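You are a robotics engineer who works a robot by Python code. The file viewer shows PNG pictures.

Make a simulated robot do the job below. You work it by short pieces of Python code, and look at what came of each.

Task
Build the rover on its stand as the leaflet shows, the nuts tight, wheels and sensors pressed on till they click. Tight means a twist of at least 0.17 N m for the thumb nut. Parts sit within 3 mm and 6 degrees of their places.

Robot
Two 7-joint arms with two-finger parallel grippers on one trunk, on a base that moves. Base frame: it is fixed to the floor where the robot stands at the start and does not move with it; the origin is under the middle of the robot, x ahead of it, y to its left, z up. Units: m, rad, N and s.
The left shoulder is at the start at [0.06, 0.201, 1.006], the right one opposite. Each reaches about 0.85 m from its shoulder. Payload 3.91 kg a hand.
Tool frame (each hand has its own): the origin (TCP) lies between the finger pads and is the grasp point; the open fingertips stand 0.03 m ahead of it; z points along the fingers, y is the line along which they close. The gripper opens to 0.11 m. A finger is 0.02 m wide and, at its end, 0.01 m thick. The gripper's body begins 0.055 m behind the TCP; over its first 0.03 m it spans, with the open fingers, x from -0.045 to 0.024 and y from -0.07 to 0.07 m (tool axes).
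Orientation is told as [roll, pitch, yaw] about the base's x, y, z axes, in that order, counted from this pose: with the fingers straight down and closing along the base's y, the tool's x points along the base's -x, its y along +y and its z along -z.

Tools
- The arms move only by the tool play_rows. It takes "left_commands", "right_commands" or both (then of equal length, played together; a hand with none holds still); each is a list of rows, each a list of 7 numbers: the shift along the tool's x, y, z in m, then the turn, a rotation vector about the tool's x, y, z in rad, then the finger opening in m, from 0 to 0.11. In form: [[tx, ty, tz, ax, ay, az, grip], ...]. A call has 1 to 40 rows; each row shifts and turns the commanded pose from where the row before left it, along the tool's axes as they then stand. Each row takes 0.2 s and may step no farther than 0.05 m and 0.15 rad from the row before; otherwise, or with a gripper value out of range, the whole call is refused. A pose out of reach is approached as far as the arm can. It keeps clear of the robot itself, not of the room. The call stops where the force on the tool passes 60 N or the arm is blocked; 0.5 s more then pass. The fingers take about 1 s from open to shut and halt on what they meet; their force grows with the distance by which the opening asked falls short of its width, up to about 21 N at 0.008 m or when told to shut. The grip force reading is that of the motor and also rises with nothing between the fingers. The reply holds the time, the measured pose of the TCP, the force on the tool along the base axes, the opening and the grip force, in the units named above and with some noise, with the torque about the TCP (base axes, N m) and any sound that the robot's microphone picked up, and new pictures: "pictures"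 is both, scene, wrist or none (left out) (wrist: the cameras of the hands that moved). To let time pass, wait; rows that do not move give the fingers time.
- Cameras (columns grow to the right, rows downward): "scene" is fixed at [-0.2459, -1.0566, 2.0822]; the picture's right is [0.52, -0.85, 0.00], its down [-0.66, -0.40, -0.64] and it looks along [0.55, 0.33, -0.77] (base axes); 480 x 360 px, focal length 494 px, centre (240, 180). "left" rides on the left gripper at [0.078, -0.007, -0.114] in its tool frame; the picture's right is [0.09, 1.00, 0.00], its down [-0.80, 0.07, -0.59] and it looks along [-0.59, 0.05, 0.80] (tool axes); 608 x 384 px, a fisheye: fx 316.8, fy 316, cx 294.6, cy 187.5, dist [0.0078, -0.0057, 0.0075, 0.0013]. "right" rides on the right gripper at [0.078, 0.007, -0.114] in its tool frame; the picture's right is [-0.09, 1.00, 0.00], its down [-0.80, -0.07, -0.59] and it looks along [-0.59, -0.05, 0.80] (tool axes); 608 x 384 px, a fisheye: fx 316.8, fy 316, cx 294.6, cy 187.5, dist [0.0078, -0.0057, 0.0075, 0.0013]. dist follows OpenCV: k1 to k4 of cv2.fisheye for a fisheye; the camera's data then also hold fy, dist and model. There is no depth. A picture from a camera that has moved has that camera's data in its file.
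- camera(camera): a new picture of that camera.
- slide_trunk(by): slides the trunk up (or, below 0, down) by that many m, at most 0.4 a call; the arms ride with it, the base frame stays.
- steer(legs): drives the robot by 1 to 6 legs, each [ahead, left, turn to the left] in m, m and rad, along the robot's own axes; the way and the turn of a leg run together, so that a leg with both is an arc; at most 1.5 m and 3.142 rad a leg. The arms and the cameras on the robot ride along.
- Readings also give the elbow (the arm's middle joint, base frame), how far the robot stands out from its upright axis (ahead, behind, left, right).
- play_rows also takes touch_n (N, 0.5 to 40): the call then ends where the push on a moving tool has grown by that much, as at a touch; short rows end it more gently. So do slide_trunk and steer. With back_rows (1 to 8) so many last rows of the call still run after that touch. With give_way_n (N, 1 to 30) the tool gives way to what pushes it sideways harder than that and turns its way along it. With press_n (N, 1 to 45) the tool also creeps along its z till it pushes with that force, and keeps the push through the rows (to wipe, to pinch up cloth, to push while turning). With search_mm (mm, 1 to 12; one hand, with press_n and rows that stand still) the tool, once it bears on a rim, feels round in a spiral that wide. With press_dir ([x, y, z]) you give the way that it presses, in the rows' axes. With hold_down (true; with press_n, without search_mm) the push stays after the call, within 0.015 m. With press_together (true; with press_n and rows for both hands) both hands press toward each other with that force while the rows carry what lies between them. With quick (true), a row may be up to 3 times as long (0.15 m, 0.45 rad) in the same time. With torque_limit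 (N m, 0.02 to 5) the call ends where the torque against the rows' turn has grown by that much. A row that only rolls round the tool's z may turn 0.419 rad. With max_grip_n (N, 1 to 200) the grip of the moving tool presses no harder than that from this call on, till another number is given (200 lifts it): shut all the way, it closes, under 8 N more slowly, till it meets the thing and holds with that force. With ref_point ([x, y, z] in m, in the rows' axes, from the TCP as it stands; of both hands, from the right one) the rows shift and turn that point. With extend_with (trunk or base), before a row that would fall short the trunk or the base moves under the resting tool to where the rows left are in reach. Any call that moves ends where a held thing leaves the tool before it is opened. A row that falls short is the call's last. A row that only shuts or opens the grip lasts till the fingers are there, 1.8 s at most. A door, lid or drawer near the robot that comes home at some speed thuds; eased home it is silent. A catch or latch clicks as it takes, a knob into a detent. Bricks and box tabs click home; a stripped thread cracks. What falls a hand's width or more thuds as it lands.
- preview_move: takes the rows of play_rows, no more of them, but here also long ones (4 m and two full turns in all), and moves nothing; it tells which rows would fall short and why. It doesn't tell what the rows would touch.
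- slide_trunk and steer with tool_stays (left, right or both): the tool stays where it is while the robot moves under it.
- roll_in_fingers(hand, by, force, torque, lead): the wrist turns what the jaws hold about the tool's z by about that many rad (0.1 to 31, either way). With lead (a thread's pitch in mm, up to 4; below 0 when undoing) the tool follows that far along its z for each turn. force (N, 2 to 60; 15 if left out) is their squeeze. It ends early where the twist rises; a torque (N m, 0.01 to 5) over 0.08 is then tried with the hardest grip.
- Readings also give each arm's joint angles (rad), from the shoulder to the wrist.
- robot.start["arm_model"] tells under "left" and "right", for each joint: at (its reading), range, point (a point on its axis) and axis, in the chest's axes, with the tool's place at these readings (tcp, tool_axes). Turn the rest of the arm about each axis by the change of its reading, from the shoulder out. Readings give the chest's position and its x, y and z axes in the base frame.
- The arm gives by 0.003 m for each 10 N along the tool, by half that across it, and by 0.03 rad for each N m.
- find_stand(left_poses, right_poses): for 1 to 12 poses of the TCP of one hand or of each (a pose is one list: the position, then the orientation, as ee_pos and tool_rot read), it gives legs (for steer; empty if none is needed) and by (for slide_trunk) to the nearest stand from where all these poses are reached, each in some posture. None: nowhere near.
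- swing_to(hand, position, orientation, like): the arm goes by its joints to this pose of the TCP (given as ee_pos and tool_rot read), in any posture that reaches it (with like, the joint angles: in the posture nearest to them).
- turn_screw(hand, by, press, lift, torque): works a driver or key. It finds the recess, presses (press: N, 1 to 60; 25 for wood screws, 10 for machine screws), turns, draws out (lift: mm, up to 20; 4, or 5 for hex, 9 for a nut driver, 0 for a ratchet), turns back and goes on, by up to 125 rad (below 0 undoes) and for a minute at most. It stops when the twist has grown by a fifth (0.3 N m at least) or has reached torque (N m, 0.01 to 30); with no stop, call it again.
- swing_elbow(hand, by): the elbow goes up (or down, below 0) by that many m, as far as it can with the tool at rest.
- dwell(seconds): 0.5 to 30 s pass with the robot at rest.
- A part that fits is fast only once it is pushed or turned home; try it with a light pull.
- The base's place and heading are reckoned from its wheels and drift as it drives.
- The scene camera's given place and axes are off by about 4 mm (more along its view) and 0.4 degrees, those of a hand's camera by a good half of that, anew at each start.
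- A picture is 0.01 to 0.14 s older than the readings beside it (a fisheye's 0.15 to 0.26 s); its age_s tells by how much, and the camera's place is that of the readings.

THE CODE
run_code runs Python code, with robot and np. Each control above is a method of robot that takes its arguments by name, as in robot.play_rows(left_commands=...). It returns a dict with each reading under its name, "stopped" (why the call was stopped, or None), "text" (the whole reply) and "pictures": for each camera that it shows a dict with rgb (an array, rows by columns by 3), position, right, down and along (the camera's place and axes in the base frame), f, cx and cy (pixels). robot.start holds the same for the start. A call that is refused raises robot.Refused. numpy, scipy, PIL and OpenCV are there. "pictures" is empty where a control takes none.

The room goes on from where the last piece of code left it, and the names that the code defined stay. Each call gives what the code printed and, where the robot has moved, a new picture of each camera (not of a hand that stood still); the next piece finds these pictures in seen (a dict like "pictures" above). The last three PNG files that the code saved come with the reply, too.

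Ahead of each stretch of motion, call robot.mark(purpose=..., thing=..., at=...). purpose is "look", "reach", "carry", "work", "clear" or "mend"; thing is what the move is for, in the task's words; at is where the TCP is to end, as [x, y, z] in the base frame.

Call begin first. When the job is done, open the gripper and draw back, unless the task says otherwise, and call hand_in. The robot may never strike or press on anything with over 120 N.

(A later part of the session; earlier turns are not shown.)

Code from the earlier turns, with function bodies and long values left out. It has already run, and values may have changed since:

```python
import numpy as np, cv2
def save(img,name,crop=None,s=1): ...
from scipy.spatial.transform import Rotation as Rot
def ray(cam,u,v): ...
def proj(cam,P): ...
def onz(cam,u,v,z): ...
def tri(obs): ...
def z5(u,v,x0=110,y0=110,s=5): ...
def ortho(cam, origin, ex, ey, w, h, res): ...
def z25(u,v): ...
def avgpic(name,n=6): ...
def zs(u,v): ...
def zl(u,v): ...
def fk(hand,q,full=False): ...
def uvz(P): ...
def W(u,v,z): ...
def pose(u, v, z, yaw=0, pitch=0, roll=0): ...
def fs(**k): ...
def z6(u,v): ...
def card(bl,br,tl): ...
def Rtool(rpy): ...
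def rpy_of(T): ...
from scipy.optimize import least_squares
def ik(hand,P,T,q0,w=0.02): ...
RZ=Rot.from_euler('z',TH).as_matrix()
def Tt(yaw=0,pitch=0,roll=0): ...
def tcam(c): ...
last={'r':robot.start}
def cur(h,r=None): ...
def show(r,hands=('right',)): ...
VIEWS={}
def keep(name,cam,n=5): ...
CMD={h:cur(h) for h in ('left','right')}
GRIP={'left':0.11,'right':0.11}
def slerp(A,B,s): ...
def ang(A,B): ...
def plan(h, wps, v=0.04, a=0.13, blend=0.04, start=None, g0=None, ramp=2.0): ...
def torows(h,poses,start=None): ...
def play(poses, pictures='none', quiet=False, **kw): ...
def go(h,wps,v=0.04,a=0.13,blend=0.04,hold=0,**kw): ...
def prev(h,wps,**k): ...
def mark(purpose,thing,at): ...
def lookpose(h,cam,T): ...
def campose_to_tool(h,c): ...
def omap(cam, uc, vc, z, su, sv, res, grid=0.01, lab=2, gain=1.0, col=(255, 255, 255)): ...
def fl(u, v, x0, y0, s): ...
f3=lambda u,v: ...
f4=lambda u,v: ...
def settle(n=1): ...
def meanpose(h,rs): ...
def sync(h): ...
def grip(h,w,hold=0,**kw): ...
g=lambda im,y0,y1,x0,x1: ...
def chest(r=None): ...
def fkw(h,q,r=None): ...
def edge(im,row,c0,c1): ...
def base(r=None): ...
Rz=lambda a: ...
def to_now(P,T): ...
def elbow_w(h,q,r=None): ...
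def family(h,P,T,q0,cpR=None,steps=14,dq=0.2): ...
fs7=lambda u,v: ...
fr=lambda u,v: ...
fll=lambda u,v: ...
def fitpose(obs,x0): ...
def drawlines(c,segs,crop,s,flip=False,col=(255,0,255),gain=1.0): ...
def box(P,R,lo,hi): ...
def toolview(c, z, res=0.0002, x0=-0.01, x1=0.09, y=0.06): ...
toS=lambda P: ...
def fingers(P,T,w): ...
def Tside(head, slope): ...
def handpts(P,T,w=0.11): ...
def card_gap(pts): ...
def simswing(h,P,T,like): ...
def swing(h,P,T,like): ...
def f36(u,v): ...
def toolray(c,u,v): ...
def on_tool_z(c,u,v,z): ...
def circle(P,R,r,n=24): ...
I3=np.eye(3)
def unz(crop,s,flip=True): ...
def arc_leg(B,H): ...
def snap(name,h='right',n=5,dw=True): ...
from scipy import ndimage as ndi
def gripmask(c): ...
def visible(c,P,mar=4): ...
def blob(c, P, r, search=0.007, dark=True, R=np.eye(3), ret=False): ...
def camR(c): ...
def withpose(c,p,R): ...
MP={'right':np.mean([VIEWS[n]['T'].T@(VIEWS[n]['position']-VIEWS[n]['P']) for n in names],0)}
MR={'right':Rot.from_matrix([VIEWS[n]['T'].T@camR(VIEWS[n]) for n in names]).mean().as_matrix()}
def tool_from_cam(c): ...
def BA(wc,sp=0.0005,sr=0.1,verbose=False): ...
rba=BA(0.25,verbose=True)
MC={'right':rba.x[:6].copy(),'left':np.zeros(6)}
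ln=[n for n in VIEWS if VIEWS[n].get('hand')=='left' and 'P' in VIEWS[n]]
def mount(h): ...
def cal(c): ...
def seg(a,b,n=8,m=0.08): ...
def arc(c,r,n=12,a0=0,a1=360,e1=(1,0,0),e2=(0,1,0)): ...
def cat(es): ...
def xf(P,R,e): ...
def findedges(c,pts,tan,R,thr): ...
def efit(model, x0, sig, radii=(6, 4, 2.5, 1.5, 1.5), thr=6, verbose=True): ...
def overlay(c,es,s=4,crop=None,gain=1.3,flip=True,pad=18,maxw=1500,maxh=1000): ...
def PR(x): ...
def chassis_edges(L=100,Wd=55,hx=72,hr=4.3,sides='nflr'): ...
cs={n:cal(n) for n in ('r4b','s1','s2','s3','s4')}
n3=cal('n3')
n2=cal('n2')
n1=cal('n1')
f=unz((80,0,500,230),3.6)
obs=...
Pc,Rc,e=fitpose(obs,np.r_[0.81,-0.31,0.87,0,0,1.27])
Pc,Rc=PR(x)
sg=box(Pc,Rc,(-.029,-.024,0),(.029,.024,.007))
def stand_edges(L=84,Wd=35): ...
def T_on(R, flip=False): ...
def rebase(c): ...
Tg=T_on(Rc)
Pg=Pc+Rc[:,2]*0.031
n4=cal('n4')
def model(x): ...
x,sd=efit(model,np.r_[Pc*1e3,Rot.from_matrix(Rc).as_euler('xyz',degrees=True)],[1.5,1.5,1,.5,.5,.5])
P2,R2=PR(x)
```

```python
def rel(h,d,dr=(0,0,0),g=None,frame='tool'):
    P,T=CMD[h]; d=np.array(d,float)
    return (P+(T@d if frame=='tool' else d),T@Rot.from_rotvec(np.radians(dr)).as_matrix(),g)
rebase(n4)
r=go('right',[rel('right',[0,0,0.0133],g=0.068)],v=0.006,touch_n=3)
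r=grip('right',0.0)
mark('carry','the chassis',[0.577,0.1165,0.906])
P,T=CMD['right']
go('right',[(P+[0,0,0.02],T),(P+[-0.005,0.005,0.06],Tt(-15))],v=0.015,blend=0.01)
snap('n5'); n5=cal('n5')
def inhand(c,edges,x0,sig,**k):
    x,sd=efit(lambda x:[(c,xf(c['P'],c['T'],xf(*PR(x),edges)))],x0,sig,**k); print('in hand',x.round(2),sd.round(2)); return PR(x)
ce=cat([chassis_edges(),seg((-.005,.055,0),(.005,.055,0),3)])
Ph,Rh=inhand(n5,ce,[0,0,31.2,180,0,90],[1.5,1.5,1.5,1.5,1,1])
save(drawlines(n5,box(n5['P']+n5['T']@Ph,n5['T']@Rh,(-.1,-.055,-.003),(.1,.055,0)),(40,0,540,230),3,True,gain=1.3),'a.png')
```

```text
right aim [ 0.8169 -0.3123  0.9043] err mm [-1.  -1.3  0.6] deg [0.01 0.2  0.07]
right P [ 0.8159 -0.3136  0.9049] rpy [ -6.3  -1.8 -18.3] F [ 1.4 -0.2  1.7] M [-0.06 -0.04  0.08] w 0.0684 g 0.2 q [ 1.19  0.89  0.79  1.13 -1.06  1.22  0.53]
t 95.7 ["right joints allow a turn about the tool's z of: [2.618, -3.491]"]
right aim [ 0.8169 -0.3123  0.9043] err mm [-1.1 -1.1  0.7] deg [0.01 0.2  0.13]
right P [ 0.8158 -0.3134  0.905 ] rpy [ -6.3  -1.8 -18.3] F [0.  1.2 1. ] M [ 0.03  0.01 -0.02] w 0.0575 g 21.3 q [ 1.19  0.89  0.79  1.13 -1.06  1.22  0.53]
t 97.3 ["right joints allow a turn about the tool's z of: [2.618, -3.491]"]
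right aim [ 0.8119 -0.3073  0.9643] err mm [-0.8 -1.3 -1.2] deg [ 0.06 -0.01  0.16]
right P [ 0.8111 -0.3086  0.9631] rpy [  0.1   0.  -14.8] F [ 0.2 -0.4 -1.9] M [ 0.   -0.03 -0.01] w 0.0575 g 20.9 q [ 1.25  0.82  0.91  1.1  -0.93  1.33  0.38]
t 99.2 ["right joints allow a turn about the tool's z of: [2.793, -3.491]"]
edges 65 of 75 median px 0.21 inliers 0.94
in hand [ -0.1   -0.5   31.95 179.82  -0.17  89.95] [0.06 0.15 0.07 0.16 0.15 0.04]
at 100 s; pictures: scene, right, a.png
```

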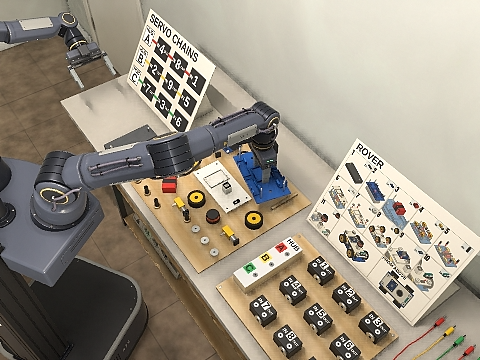

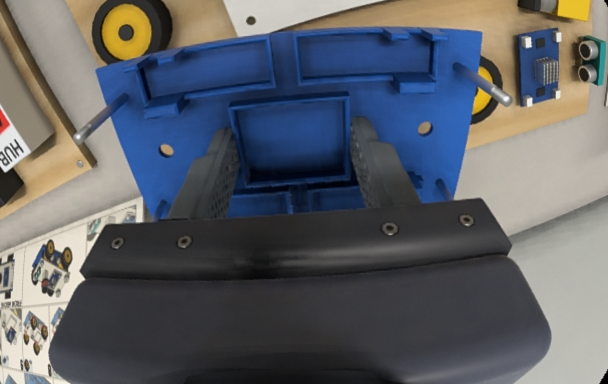

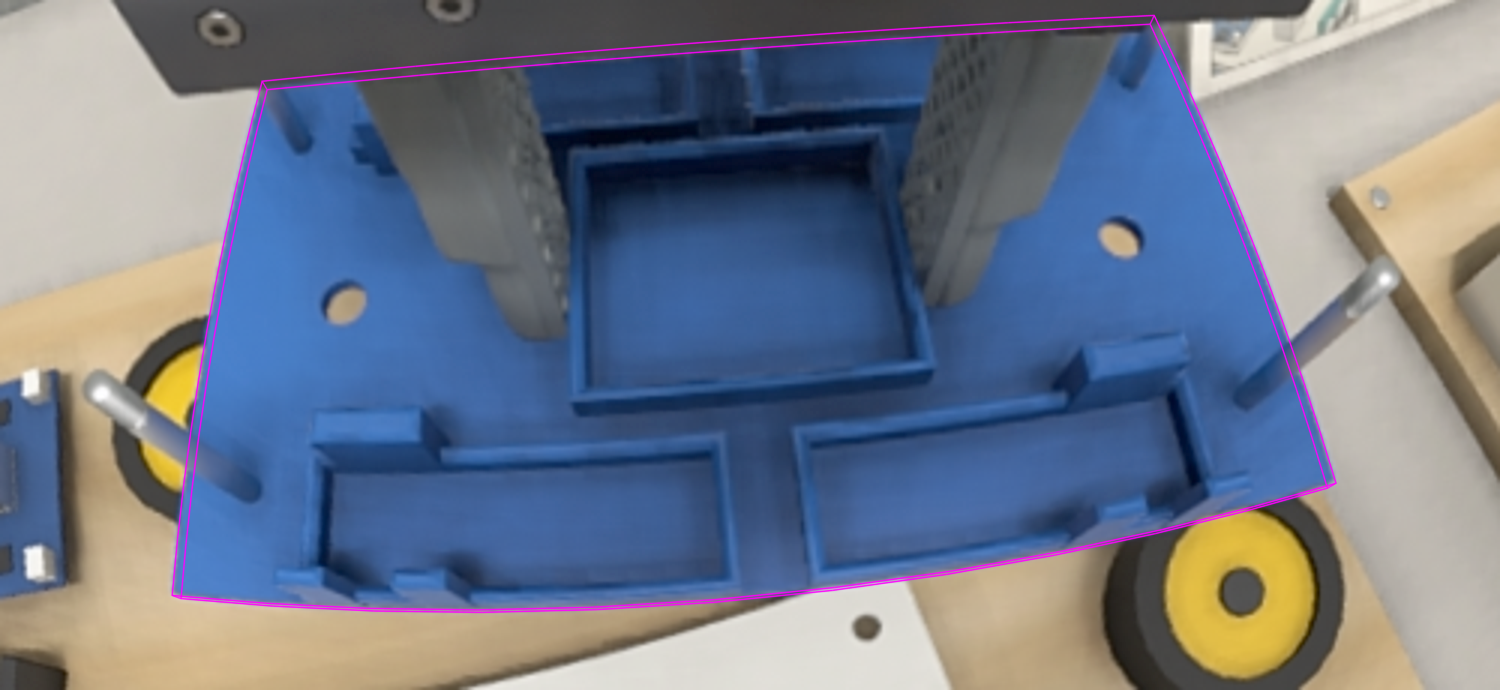

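```python
MC['right'][1]+=0.4
n1=cal('n1'); n2=cal('n2'); n1l=cal('n1l')
def model(x):
    P,R=PR([x[0],x[1],x[2],0,0,x[3]]); L,Wd=x[4]*1e-3,x[5]*1e-3
    e=cat([seg((L,-Wd,0),(L,Wd,0),10),seg((-L,-Wd,0),(-L,Wd,0),10),seg((-L,Wd,0),(L,Wd,0),20),seg((-L,-Wd,0),(L,-Wd,0),20)])
    return [(n1,xf(P,R,e)),(n2,xf(P+x[6:9]*1e-3,R,e))]
x,sd=efit(model,[577,116.5,872,1,84.5,35,0,0,0],[3,3,3,2,1.5,.15,.6,.6,.6],radii=(3,2,1.5,1.5)); print(x,sd)
STP,STR=PR([x[0],x[1],x[2],0,0,x[3]]); STL=x[4]*1e-3
save(overlay(n1,[model(x)[0][1]],5),'a.png')
def pose_for(Pobj,Robj,Ph,Rh):  # tool pose that puts the held part at this pose
    T=Robj@Rh.T; return Pobj-T@Ph,T
Ph,Rh=inhand(cal('n5'),ce,[0,0,31.2,180,0,90],[1.5,1.5,1.5,1.5,1,1])
Rch=STR@Rz(np.pi)
Pp,Tp=pose_for(STP+[0,0,0.0035+0.014+0.005],Rch,Ph,Rh); print(Pp,np.degrees(rpy_of(Tp)))
wp=[([0.72,-0.22,0.985],Tt(5)),([0.59,0.0,0.98],Tt(70)),(Pp+[0,0,0.025],Tp),(Pp,Tp)]
sync('right'); pl=plan('right',wp,v=0.035,blend=0.03)
print(min(card_gap(np.array([p+T_@[a,b,0.032] for a in (-.055,.055) for b in (-.1,.1)])) for p,T_,g in pl)); prev('right',wp,v=0.035)
```

```text
edges 98 of 120 median px 0.11 inliers 0.92
[576.3077 116.0567 875.1243   0.8134  84.0446  34.9986   1.8287   0.0552  -4.03  ] [0.0746 0.3152 0.9426 0.1028 0.3508 0.1077 0.333  0.5436 0.7225]
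edges 65 of 75 median px 0.2 inliers 0.95
in hand [ -0.1   -0.1   31.95 179.82  -0.17  89.95] [0.06 0.15 0.07 0.16 0.14 0.04]
[0.5763 0.1161 0.9296] [ 0.1699  0.1763 90.7627]
0.06037782044000173
19 every row is in reach
at 100 s; pictures: scene, a.png
```

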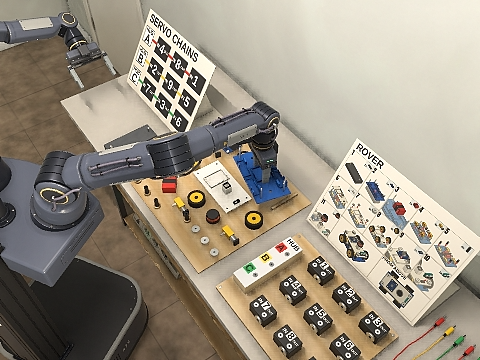

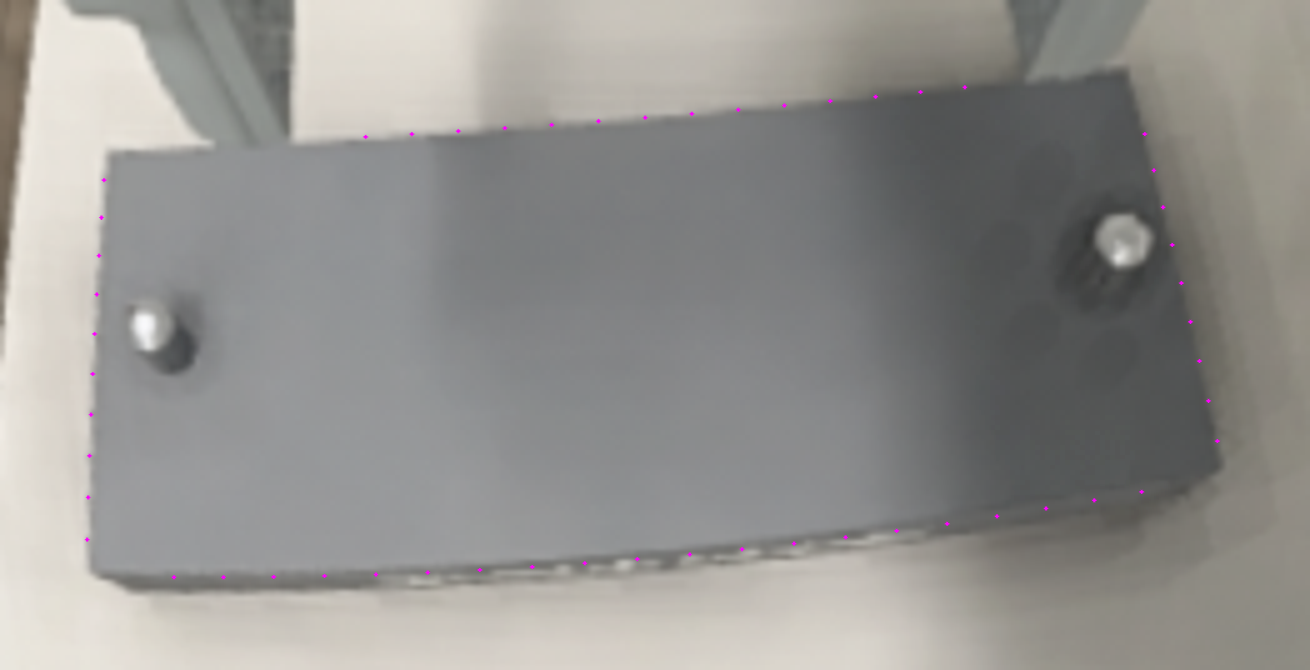

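```python
r=go('right',wp,v=0.035,blend=0.03); print(uvz(r['right_elbow']))
snap('c1'); snap('c1l','left',dw=False); c1=cal('c1'); c1l=cal('c1l')
Ph,Rh=inhand(c1,ce,[0,0,31.9,180,0,90],[1.5,1.5,1.5,1.5,1,1])
print(c1['P']+c1['T']@Ph,Rot.from_matrix(c1['T']@Rh).as_euler('xyz',degrees=True))
pegs=sum([circle(STP+STR@[s*0.072,0,0.012],I3,0.004,12) for s in (1,-1)],[])
save(drawlines(c1,pegs,(60,20,520,230),3.3,True,gain=1.4),'a.png')
save(drawlines(c1l,[],(170,0,420,110),6,True,gain=1.4),'b.png')
```

```text
right aim [0.5763 0.1161 0.9296] err mm [-1.7  1.1 -0.2] deg [-0.05  0.12  0.05]
right P [0.5746 0.1171 0.9294] rpy [ 0.3  0.2 90.8] F [-0.2  0.5 -1.5] M [ 0.02 -0.01  0.01] w 0.0575 g 20.7 q [ 0.54  0.97  1.02  1.91 -1.25  1.24  0.07]
t 104.5 ["right joints allow a turn about the tool's z of: [4.712, -3.142]"]
[ 0.5961 -0.1776  1.2367]
edges 65 of 75 median px 0.21 inliers 1.0
in hand [ -0.2   -0.38  31.82 179.95   0.18  89.75] [0.06 0.13 0.07 0.18 0.13 0.05]
[0.5745 0.1171 0.8978] [   0.1599   -0.4032 -178.9554]
at 105 s; pictures: scene, right, a.png, b.png
```

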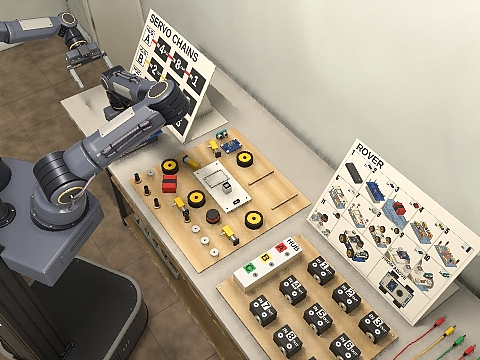

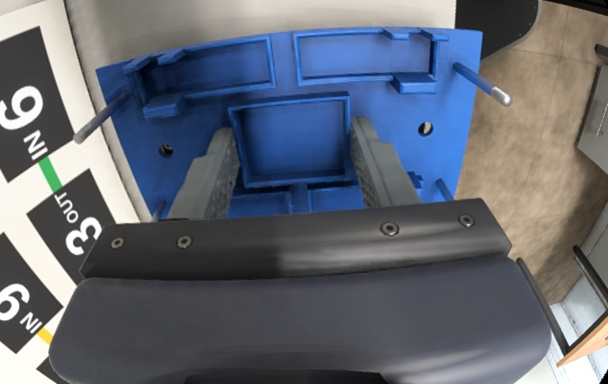

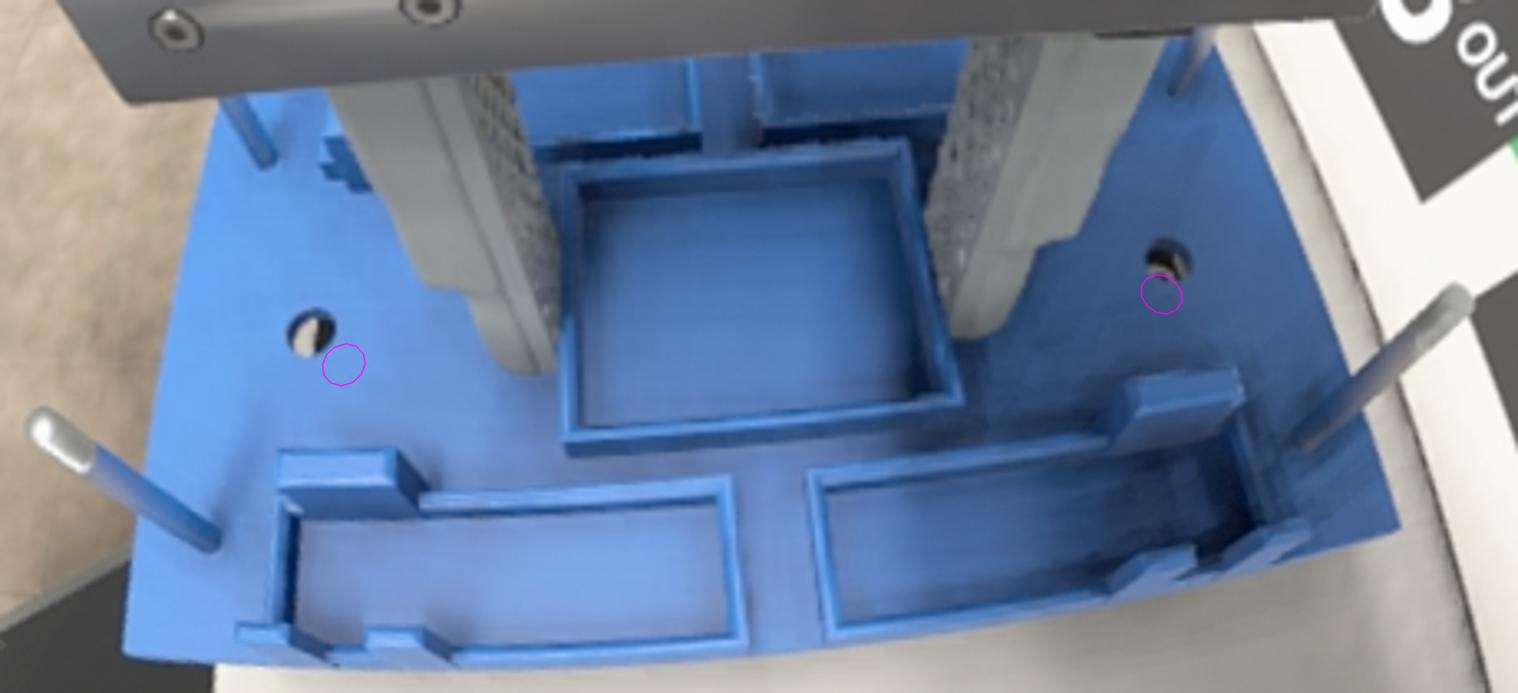

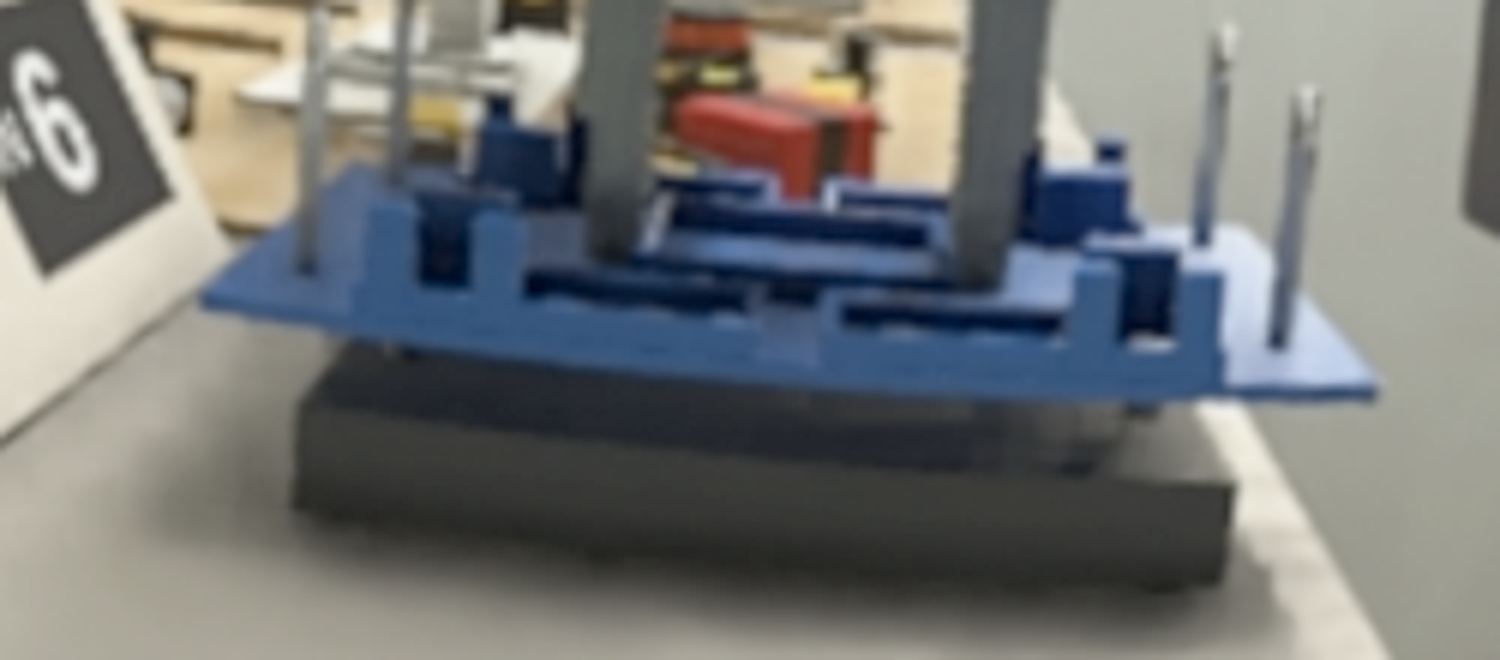

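```python
Pc=c1['P']+c1['T']@Ph
def model(x):
    d=x[:3]*1e-3; R=STR@Rz(np.radians(x[6]))
    es=cat([seg((s*STL,.035,-.02),(s*STL,.035,-.001),6) for s in (1,-1)]+[seg((-STL,.035,0),(STL,.035,0),16),seg((-STL,-.02,0),(-STL,.035,0),6)])
    ec=cat([seg((s*.1,-.05,0),(s*.1,.055,0),10) for s in (1,-1)]+[seg((-.1,.055,-.003),(.1,.055,-.003),20)])
    return [(c1l,xf(STP+d,R,es)),(c1l,xf(Pc+d+x[3:6]*1e-3,R,ec))]
x,sd=efit(model,[0]*7,[3,3,3,2,0.3,1,0.5],radii=(5,3,2,1.5,1.5)); print(x,sd)
save(overlay(c1l,[e for c,e in model(x)],6),'a.png')
```

```text
edges 70 of 74 median px 0.19 inliers 0.97
[-0.3821  1.7318  0.5239 -0.7342 -0.0231  2.2332  0.0182] [0.1214 0.3646 0.1758 0.2223 0.2802 0.1731 0.2067]
at 105 s; pictures: a.png
```

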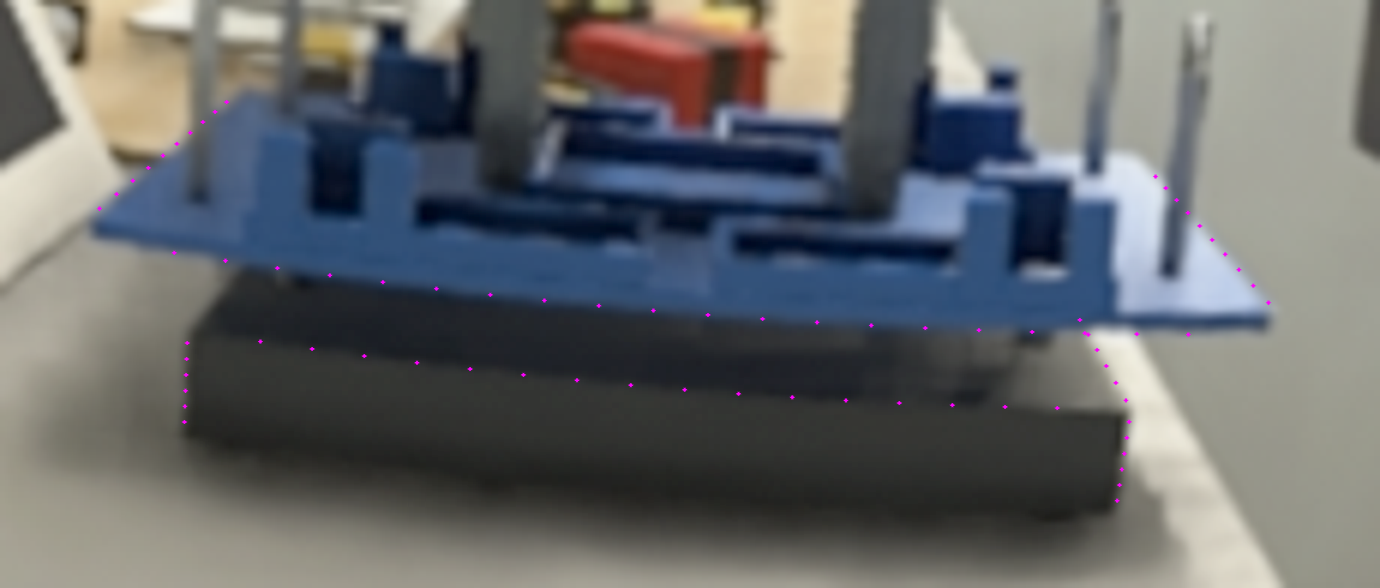

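```python
rebase(c1); P,T=CMD['right']
T2=Rz(np.radians(-0.2))@T
go('right',[(P+[0.0023,-0.0006,-0.0035],T2)],v=0.004)
P,T=CMD['right']
r=go('right',[(P+[0,0,-0.0215],T)],v=0.004,touch_n=4)
snap('c2'); snap('c2l','left',dw=False); c2=cal('c2'); c2l=cal('c2l'); show(last['r'])
Ph,Rh=inhand(c2,ce,[0,0,31.9,180,0,90],[1.5,1.5,1.5,1.5,1,1])
print(c2['P']+c2['T']@Ph,Rot.from_matrix(c2['T']@Rh).as_euler('xyz',degrees=True))
save(drawlines(c2l,[],(170,0,420,110),6,True,gain=1.4),'b.png')
```

```text
right aim [0.5765 0.1164 0.9261] err mm [1.1 0.6 1.1] deg [-0.02  0.07  0.21]
right P [0.5776 0.117  0.9272] rpy [ 0.3  0.2 90.8] F [-0.8  0.7 -2.2] M [-0.03  0.01  0.01] w 0.0575 g 21.0 q [ 0.54  0.97  1.01  1.9  -1.25  1.24  0.06]
t 105.8 ["right joints allow a turn about the tool's z of: [4.712, -3.142]"]
right aim [0.5765 0.1164 0.9046] err mm [ 1.2 -0.9 20.1] deg [-0.02 -0.05  0.27]
STOPPED: stopped in row 4 (right hand): the force on the tool changed by as much as was asked; the commanded pose now lies on the row's line, as far along as the tool got
right P [0.5777 0.1155 0.9247] rpy [ 0.2  0.2 90.9] F [-1.2  0.1 -0.1] M [ 0.03 -0.02  0.03] w 0.0575 g 20.6 q [ 0.54  0.98  1.    1.9  -1.26  1.23  0.06]
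t 107.2 ["right joints allow a turn about the tool's z of: [4.712, -3.142]", "stopped in row 4 (right hand): the force on the tool changed by as much as was asked; the commanded pose now lies on the row's line, as far along as the tool got"]
right P [0.5778 0.1154 0.9247] rpy [ 0.2  0.2 90.9] F [-1.6 -0.3  0. ] M [ 0.01 -0.02  0.05] w 0.0575 g 21.1 q [ 0.54  0.98  1.    1.9  -1.26  1.23  0.06]
t 107.7 []
edges 65 of 75 median px 0.19 inliers 1.0
in hand [ -0.24  -0.32  31.86 179.94   0.12  89.75] [0.06 0.12 0.07 0.17 0.12 0.05]
[0.5782 0.1159 0.8923] [   0.1691   -0.2731 -178.8819]
at 108 s; pictures: scene, right, b.png
```

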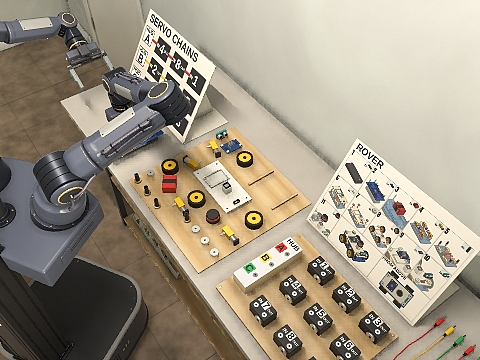

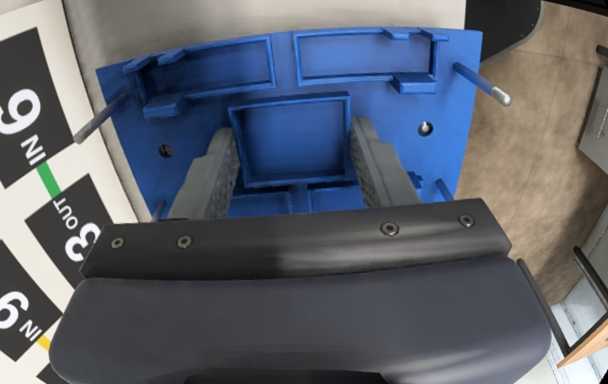

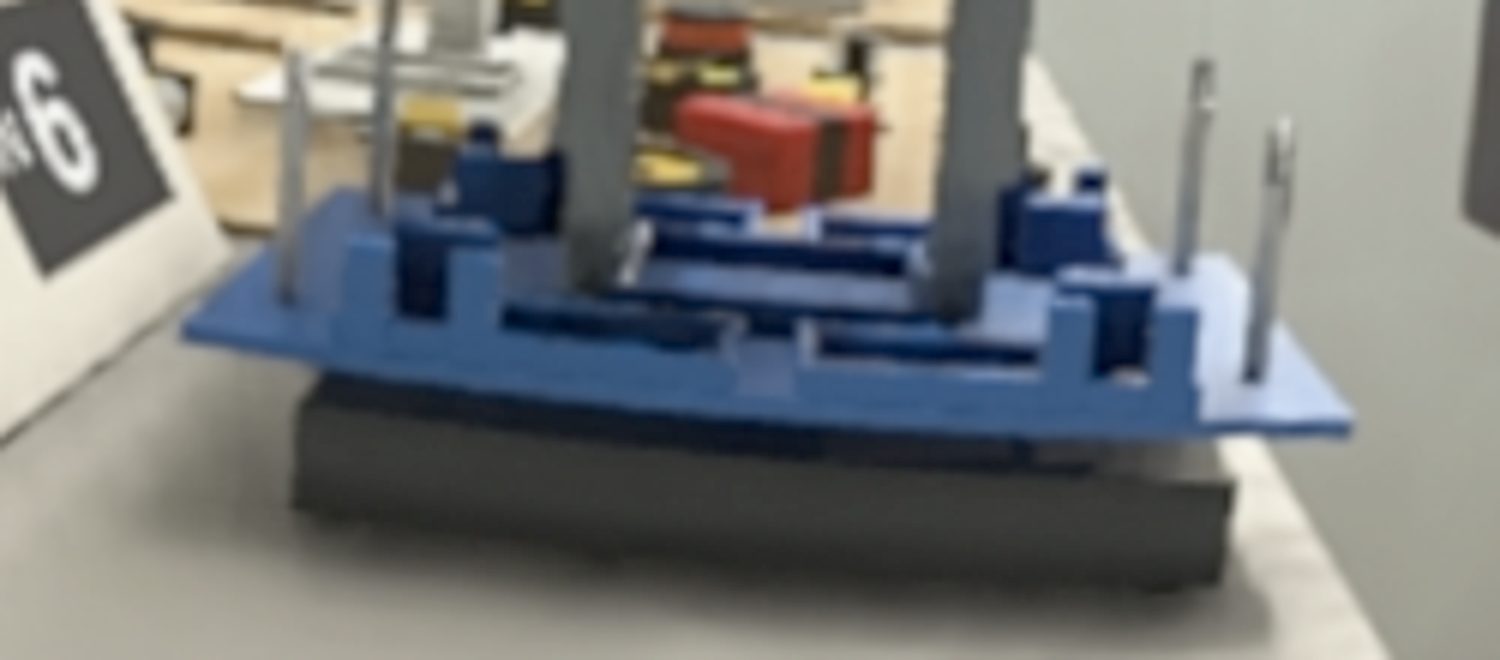

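```python
rebase(c2); P,T=CMD['right']
r=go('right',[(P+[-0.0013,0.0004,-0.001],T),(P+[-0.0013,0.0004,-0.0185],T)],v=0.003,blend=0.0003,touch_n=9)
snap('c3'); snap('c3l','left',dw=False); c3=cal('c3'); c3l=cal('c3l'); show(last['r'])
Ph,Rh=inhand(c3,ce,[0,0,31.9,180,0,90],[1.5,1.5,1.5,1.5,1,1])
print(c3['P']+c3['T']@Ph,Rot.from_matrix(c3['T']@Rh).as_euler('xyz',degrees=True))
save(drawlines(c3l,[],(170,0,420,110),6,True,gain=1.4),'b.png')
```

```text
right aim [0.5766 0.1162 0.9056] err mm [0.7 1.1 2.8] deg [ 0.17 -0.09 -0.11]
STOPPED: stopped in row 9 (right hand): the force on the tool changed by as much as was asked; the commanded pose now lies on the row's line, as far along as the tool got
right P [0.5774 0.1173 0.9084] rpy [ 0.1  0.1 90.8] F [-0.9  0.9 -2. ] M [ 0.06 -0.07 -0.03] w 0.0575 g 20.9 q [ 0.53  1.    0.96  1.91 -1.3   1.2   0.08]
t 110.1 ["right joints allow a turn about the tool's z of: [4.712, -3.142]", "stopped in row 9 (right hand): the force on the tool changed by as much as was asked; the commanded pose now lies on the row's line, as far along as the tool got"]
right P [0.5774 0.1173 0.9084] rpy [ 0.1  0.1 90.8] F [-1.6  0.7 -1. ] M [ 0.06 -0.08 -0.02] w 0.0575 g 21.1 q [ 0.53  1.    0.96  1.91 -1.3   1.2   0.08]
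t 110.6 []
edges 60 of 75 median px 0.17 inliers 0.93
in hand [ -0.24   0.17  31.97 179.88  -0.31  89.81] [0.06 0.17 0.08 0.16 0.15 0.05]
[0.577  0.1172 0.876 ] [  -0.0265    0.2751 -179.0298]
at 111 s; pictures: scene, right, b.png
```

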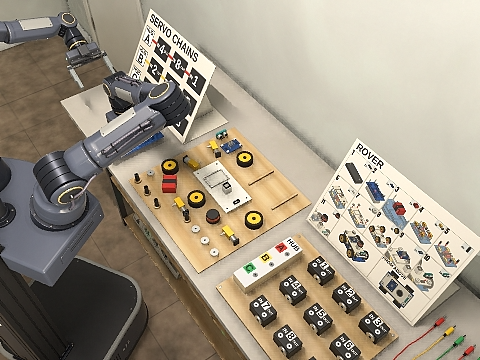

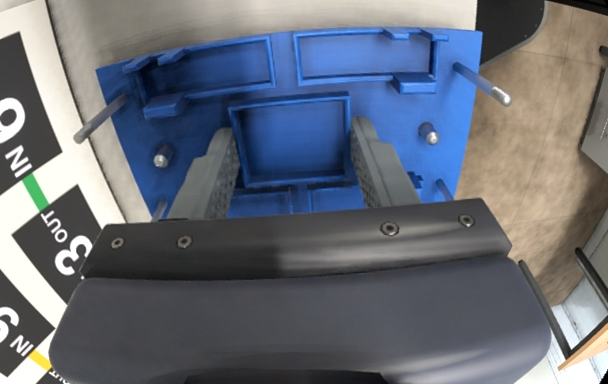

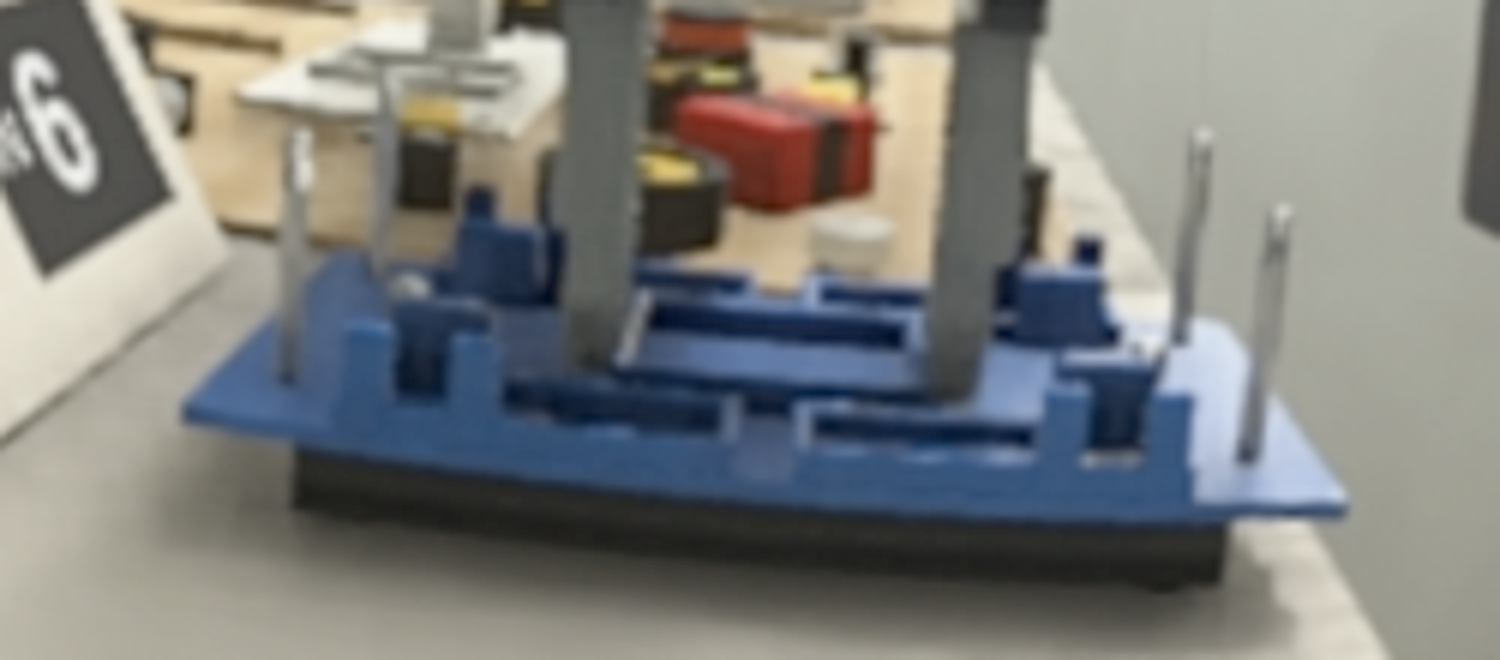

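```python
RP=np.array([0.577,0.1172,0.876]); RR=Rz(np.radians(0.95))
save(omap(n2,0.59,-0.13,0.879,0.12,0.14,0.00015),'c.png')
mark('clear','the chassis',RP+[0,0,0.1])
sync('right'); grip('right',0.068,quiet=True); P,T=CMD['right']
go('right',[(P+[0,0,0.03],T),(P+[0,0.0,0.075],Tt(86))],v=0.03,quiet=True)
snap('c4'); c4=cal('c4'); rebase(c4)
mark('reach','the battery',[0.586,-0.13,0.893])
r=go('right',[([0.58,-0.03,0.985],Tt(68)),([0.586,-0.128,0.935],Tt(54),0.062)],v=0.035); print(uvz(r['right_elbow']))
snap('b1'); b1=cal('b1')
save(omap(b1,0.59,-0.13,0.879,0.12,0.14,0.00015),'a.png')
save(drawlines(b1,[],(60,0,520,230),3.3,True,gain=1.2),'b.png')
```

```text
right aim [ 0.586 -0.128  0.935] err mm [-2.1 -1.9  0. ] deg [-0.15 -0.11 -0.26]
right P [ 0.5839 -0.1299  0.935 ] rpy [-0.2  0.1 53.7] F [ 0.1 -1.1  1.1] M [ 0.    0.   -0.01] w 0.0625 g 0.1 q [ 1.44  0.52  1.17  2.2  -1.11  0.94  0.04]
t 116.0 ["right joints allow a turn about the tool's z of: [3.316, -3.142]"]
[ 0.4398 -0.3394  1.3251]
at 116 s; pictures: scene, right, c.png, a.png, b.png
```

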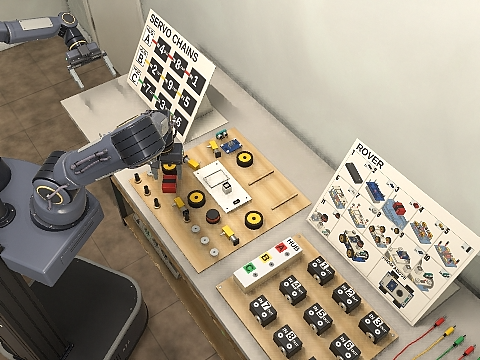

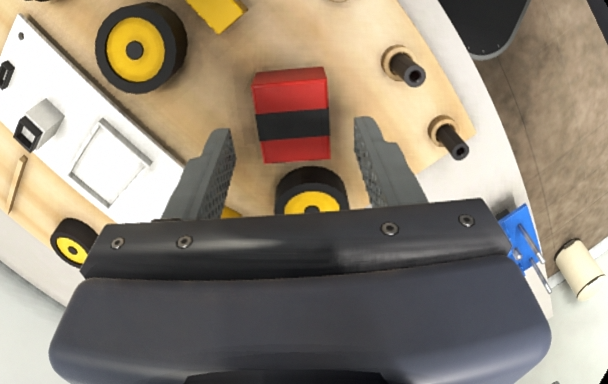

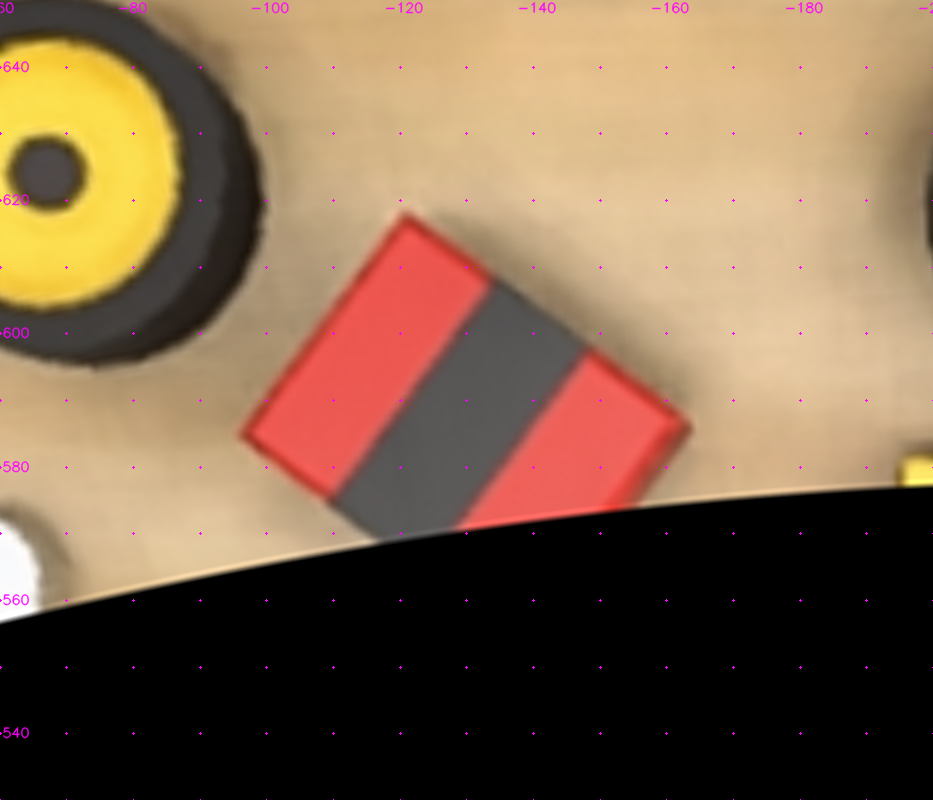

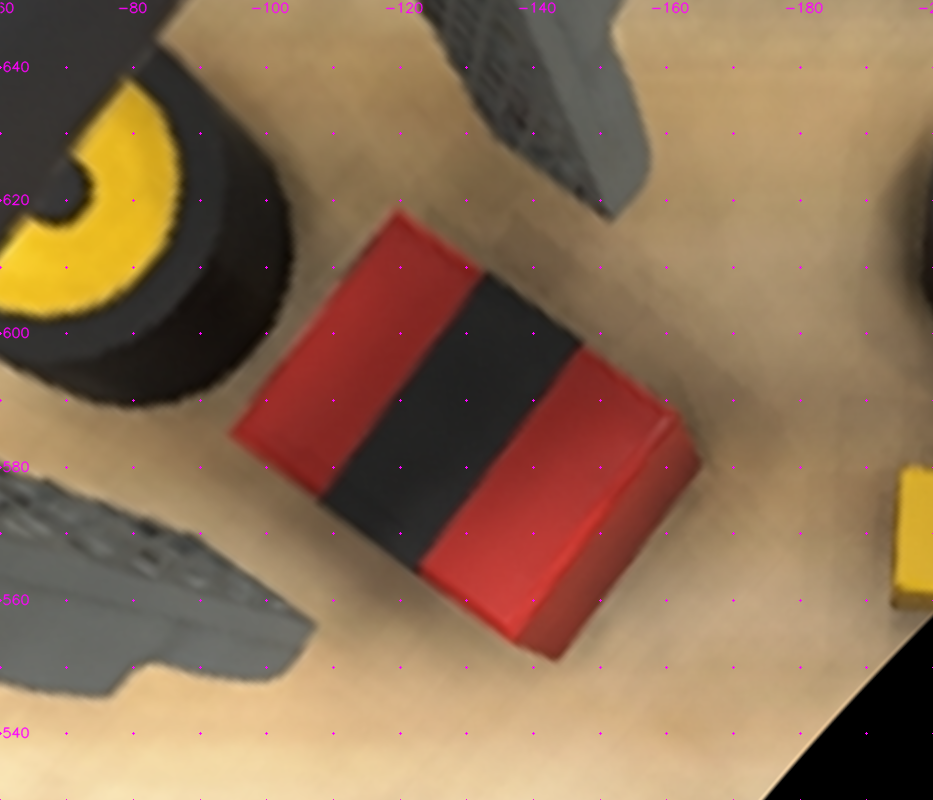

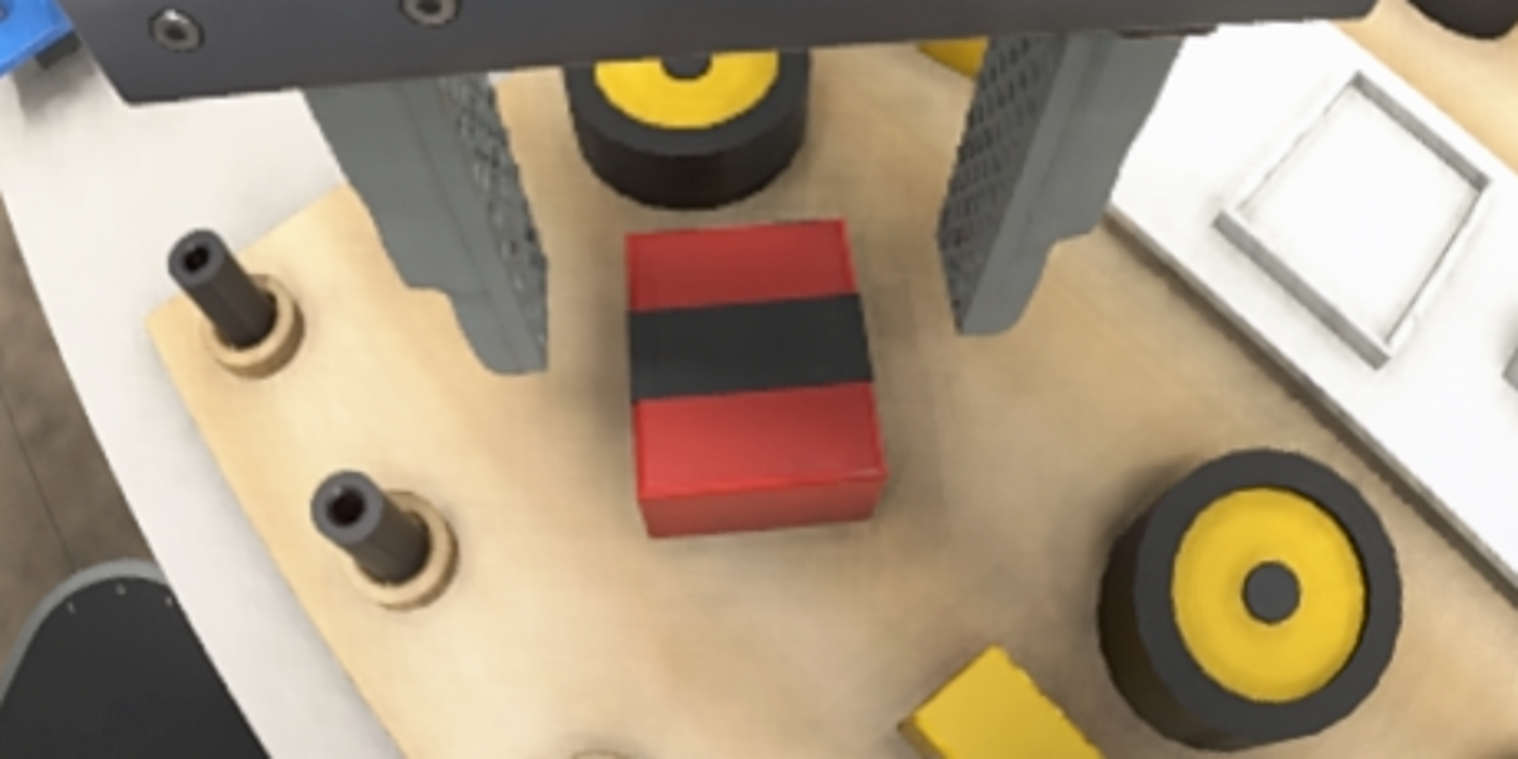

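```python
SP,SA=0.0008,np.radians(0.17)
KC={h:np.diag([SP**2]*3+[SA**2]*3) for h in ('left','right')}; LOG=[]
def skew(v): return np.array([[0,-v[2],v[1]],[v[2],0,-v[0]],[-v[1],v[0],0]])
def kf_update(h,Pm,Tm,sp=SP,sa=SA):
    P,T=CMD[h]; C=KC[h]; e=np.r_[Pm-P,Rot.from_matrix(Tm@T.T).as_rotvec()]
    K=C@np.linalg.inv(C+np.diag([sp**2]*3+[sa**2]*3)); d=K@e
    CMD[h]=(P+d[:3],Rot.from_rotvec(d[3:]).as_matrix()@T); KC[h]=(np.eye(6)-K)@C; return e
def kf_reset(h,k=1.0):
    CMD[h]=cur(h); KC[h]=np.diag([SP**2]*3+[SA**2]*3)*k*k
def play(poses,pictures='none',quiet=False,**kw):
    n=max(len(p) for p in poses.values()); poses={h:p+[p[-1]]*(n-len(p)) for h,p in poses.items()}
    for i in range(0,n,40):
        part={h:p[i:i+40] for h,p in poses.items()}
        r=robot.play_rows(**{h+'_commands':torows(h,p) for h,p in part.items()},pictures=pictures,**kw)
        last['r']=r
        for h,p in part.items():
            GRIP[h]=p[-1][2]; Pm,Tm=cur(h,r); P0=CMD[h][0]; Pe,Te=p[-1][0],p[-1][1]; F=RZ.T@np.array(r[h+'_wrist_force'])
            A=np.eye(6); A[:3,3:]=-skew(Pe-P0); KC[h]=A@KC[h]@A.T; moved=np.linalg.norm(Pe-P0)>2e-4 or ang(CMD[h][1],Te)>2e-3
            st=r['stopped'] or ''
            if "row's line" in st or ('press_n' in kw and 'search_mm' not in kw and not st):
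                if st:
                    pts=[(P0,CMD[h][1])]+[(a,b) for a,b,_ in p]; best=None
                    for (a,ta),(b,tb) in zip(pts[:-1],pts[1:]):
                        if np.linalg.norm(b-a)<1e-6: continue
                        s=np.clip((Pm-a)@(b-a)/((b-a)@(b-a)),0,1); q=a+s*(b-a); dd=np.linalg.norm(q-Pm)
                        if best is None or dd<best[0]: best=(dd,q,slerp(ta,tb,s),(b-a)/np.linalg.norm(b-a))
                    CMD[h]=(best[1],best[2]); u=best[3]
                else:
                    u=Te@np.array(kw.get('press_dir',[0,0,1.])); u=u/np.linalg.norm(u); CMD[h]=(Pe+u*((Pm-Pe)@u-0.0003*(F@u)),Te)
                KC[h][:3,:3]+=np.outer(u,u)*0.0012**2
            elif st or 'search_mm' in kw or 'give_way_n' in kw or (np.linalg.norm(Pm-Pe)>0.007 and np.linalg.norm(F)<4): kf_reset(h,1.3)
            else:
                CMD[h]=(Pe,Te)
                if moved and np.linalg.norm(F)<3.5: e=kf_update(h,Pm,Tm); LOG.append((h,Pe-P0,e))
            if not quiet: print(h,'aim',Pe,'err mm',((Pm-Pe)*1000).round(1),'deg',np.degrees(Rot.from_matrix(Tm@Te.T).as_rotvec()).round(2))
        if r['stopped']: break
    if not quiet: show(r,tuple(poses))
    elif r['stopped']: print('STOPPED',r['stopped'])
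    return r
CMD['right']=(b1['P'].copy(),b1['T'].copy()); kf_reset('left')
def bat_edges(L=26,Wd=20.5,B=8.5):
    L,Wd,B=L*1e-3,Wd*1e-3,B*1e-3
    return cat([seg((-L,Wd,0),(L,Wd,0),14),seg((-L,-Wd,0),(L,-Wd,0),14),seg((L,-Wd,0),(L,Wd,0),10),seg((B,-Wd,0),(B,Wd,0),10),seg((-B,-Wd,0),(-B,Wd,0),10)])
def model(x):
    P,R=PR([x[0],x[1],x[2],0,0,x[3]]); e=bat_edges(*x[4:7])
    return [(b1,xf(P,R,cat([e,seg((-x[4]*1e-3,-.019,-x[7]*1e-3),(-x[4]*1e-3,.019,-x[7]*1e-3),10)]))),(n2,xf(P+x[8:11]*1e-3,R,e))]
x,sd=efit(model,[586,-128.5,880,53.5,26,20.5,8.5,28,0,0,0],[2,2,3,2,1,1,1,3,.6,.6,.6],radii=(3,2,1.5,1.5)); print(x,sd)
save(overlay(b1,[model(x)[0][1]],6),'a.png')
```

```text
edges 115 of 126 median px 0.14 inliers 0.97
[ 586.4127 -127.7618  879.8781   53.6025   25.7233   21.2271    8.938    32.042    -0.2301   -1.3449    0.2703] [0.4238 0.4855 1.3617 0.1427 0.2022 0.1589 0.0801 0.6934 0.3247 0.2561 0.6162]
at 116 s; pictures: a.png
```

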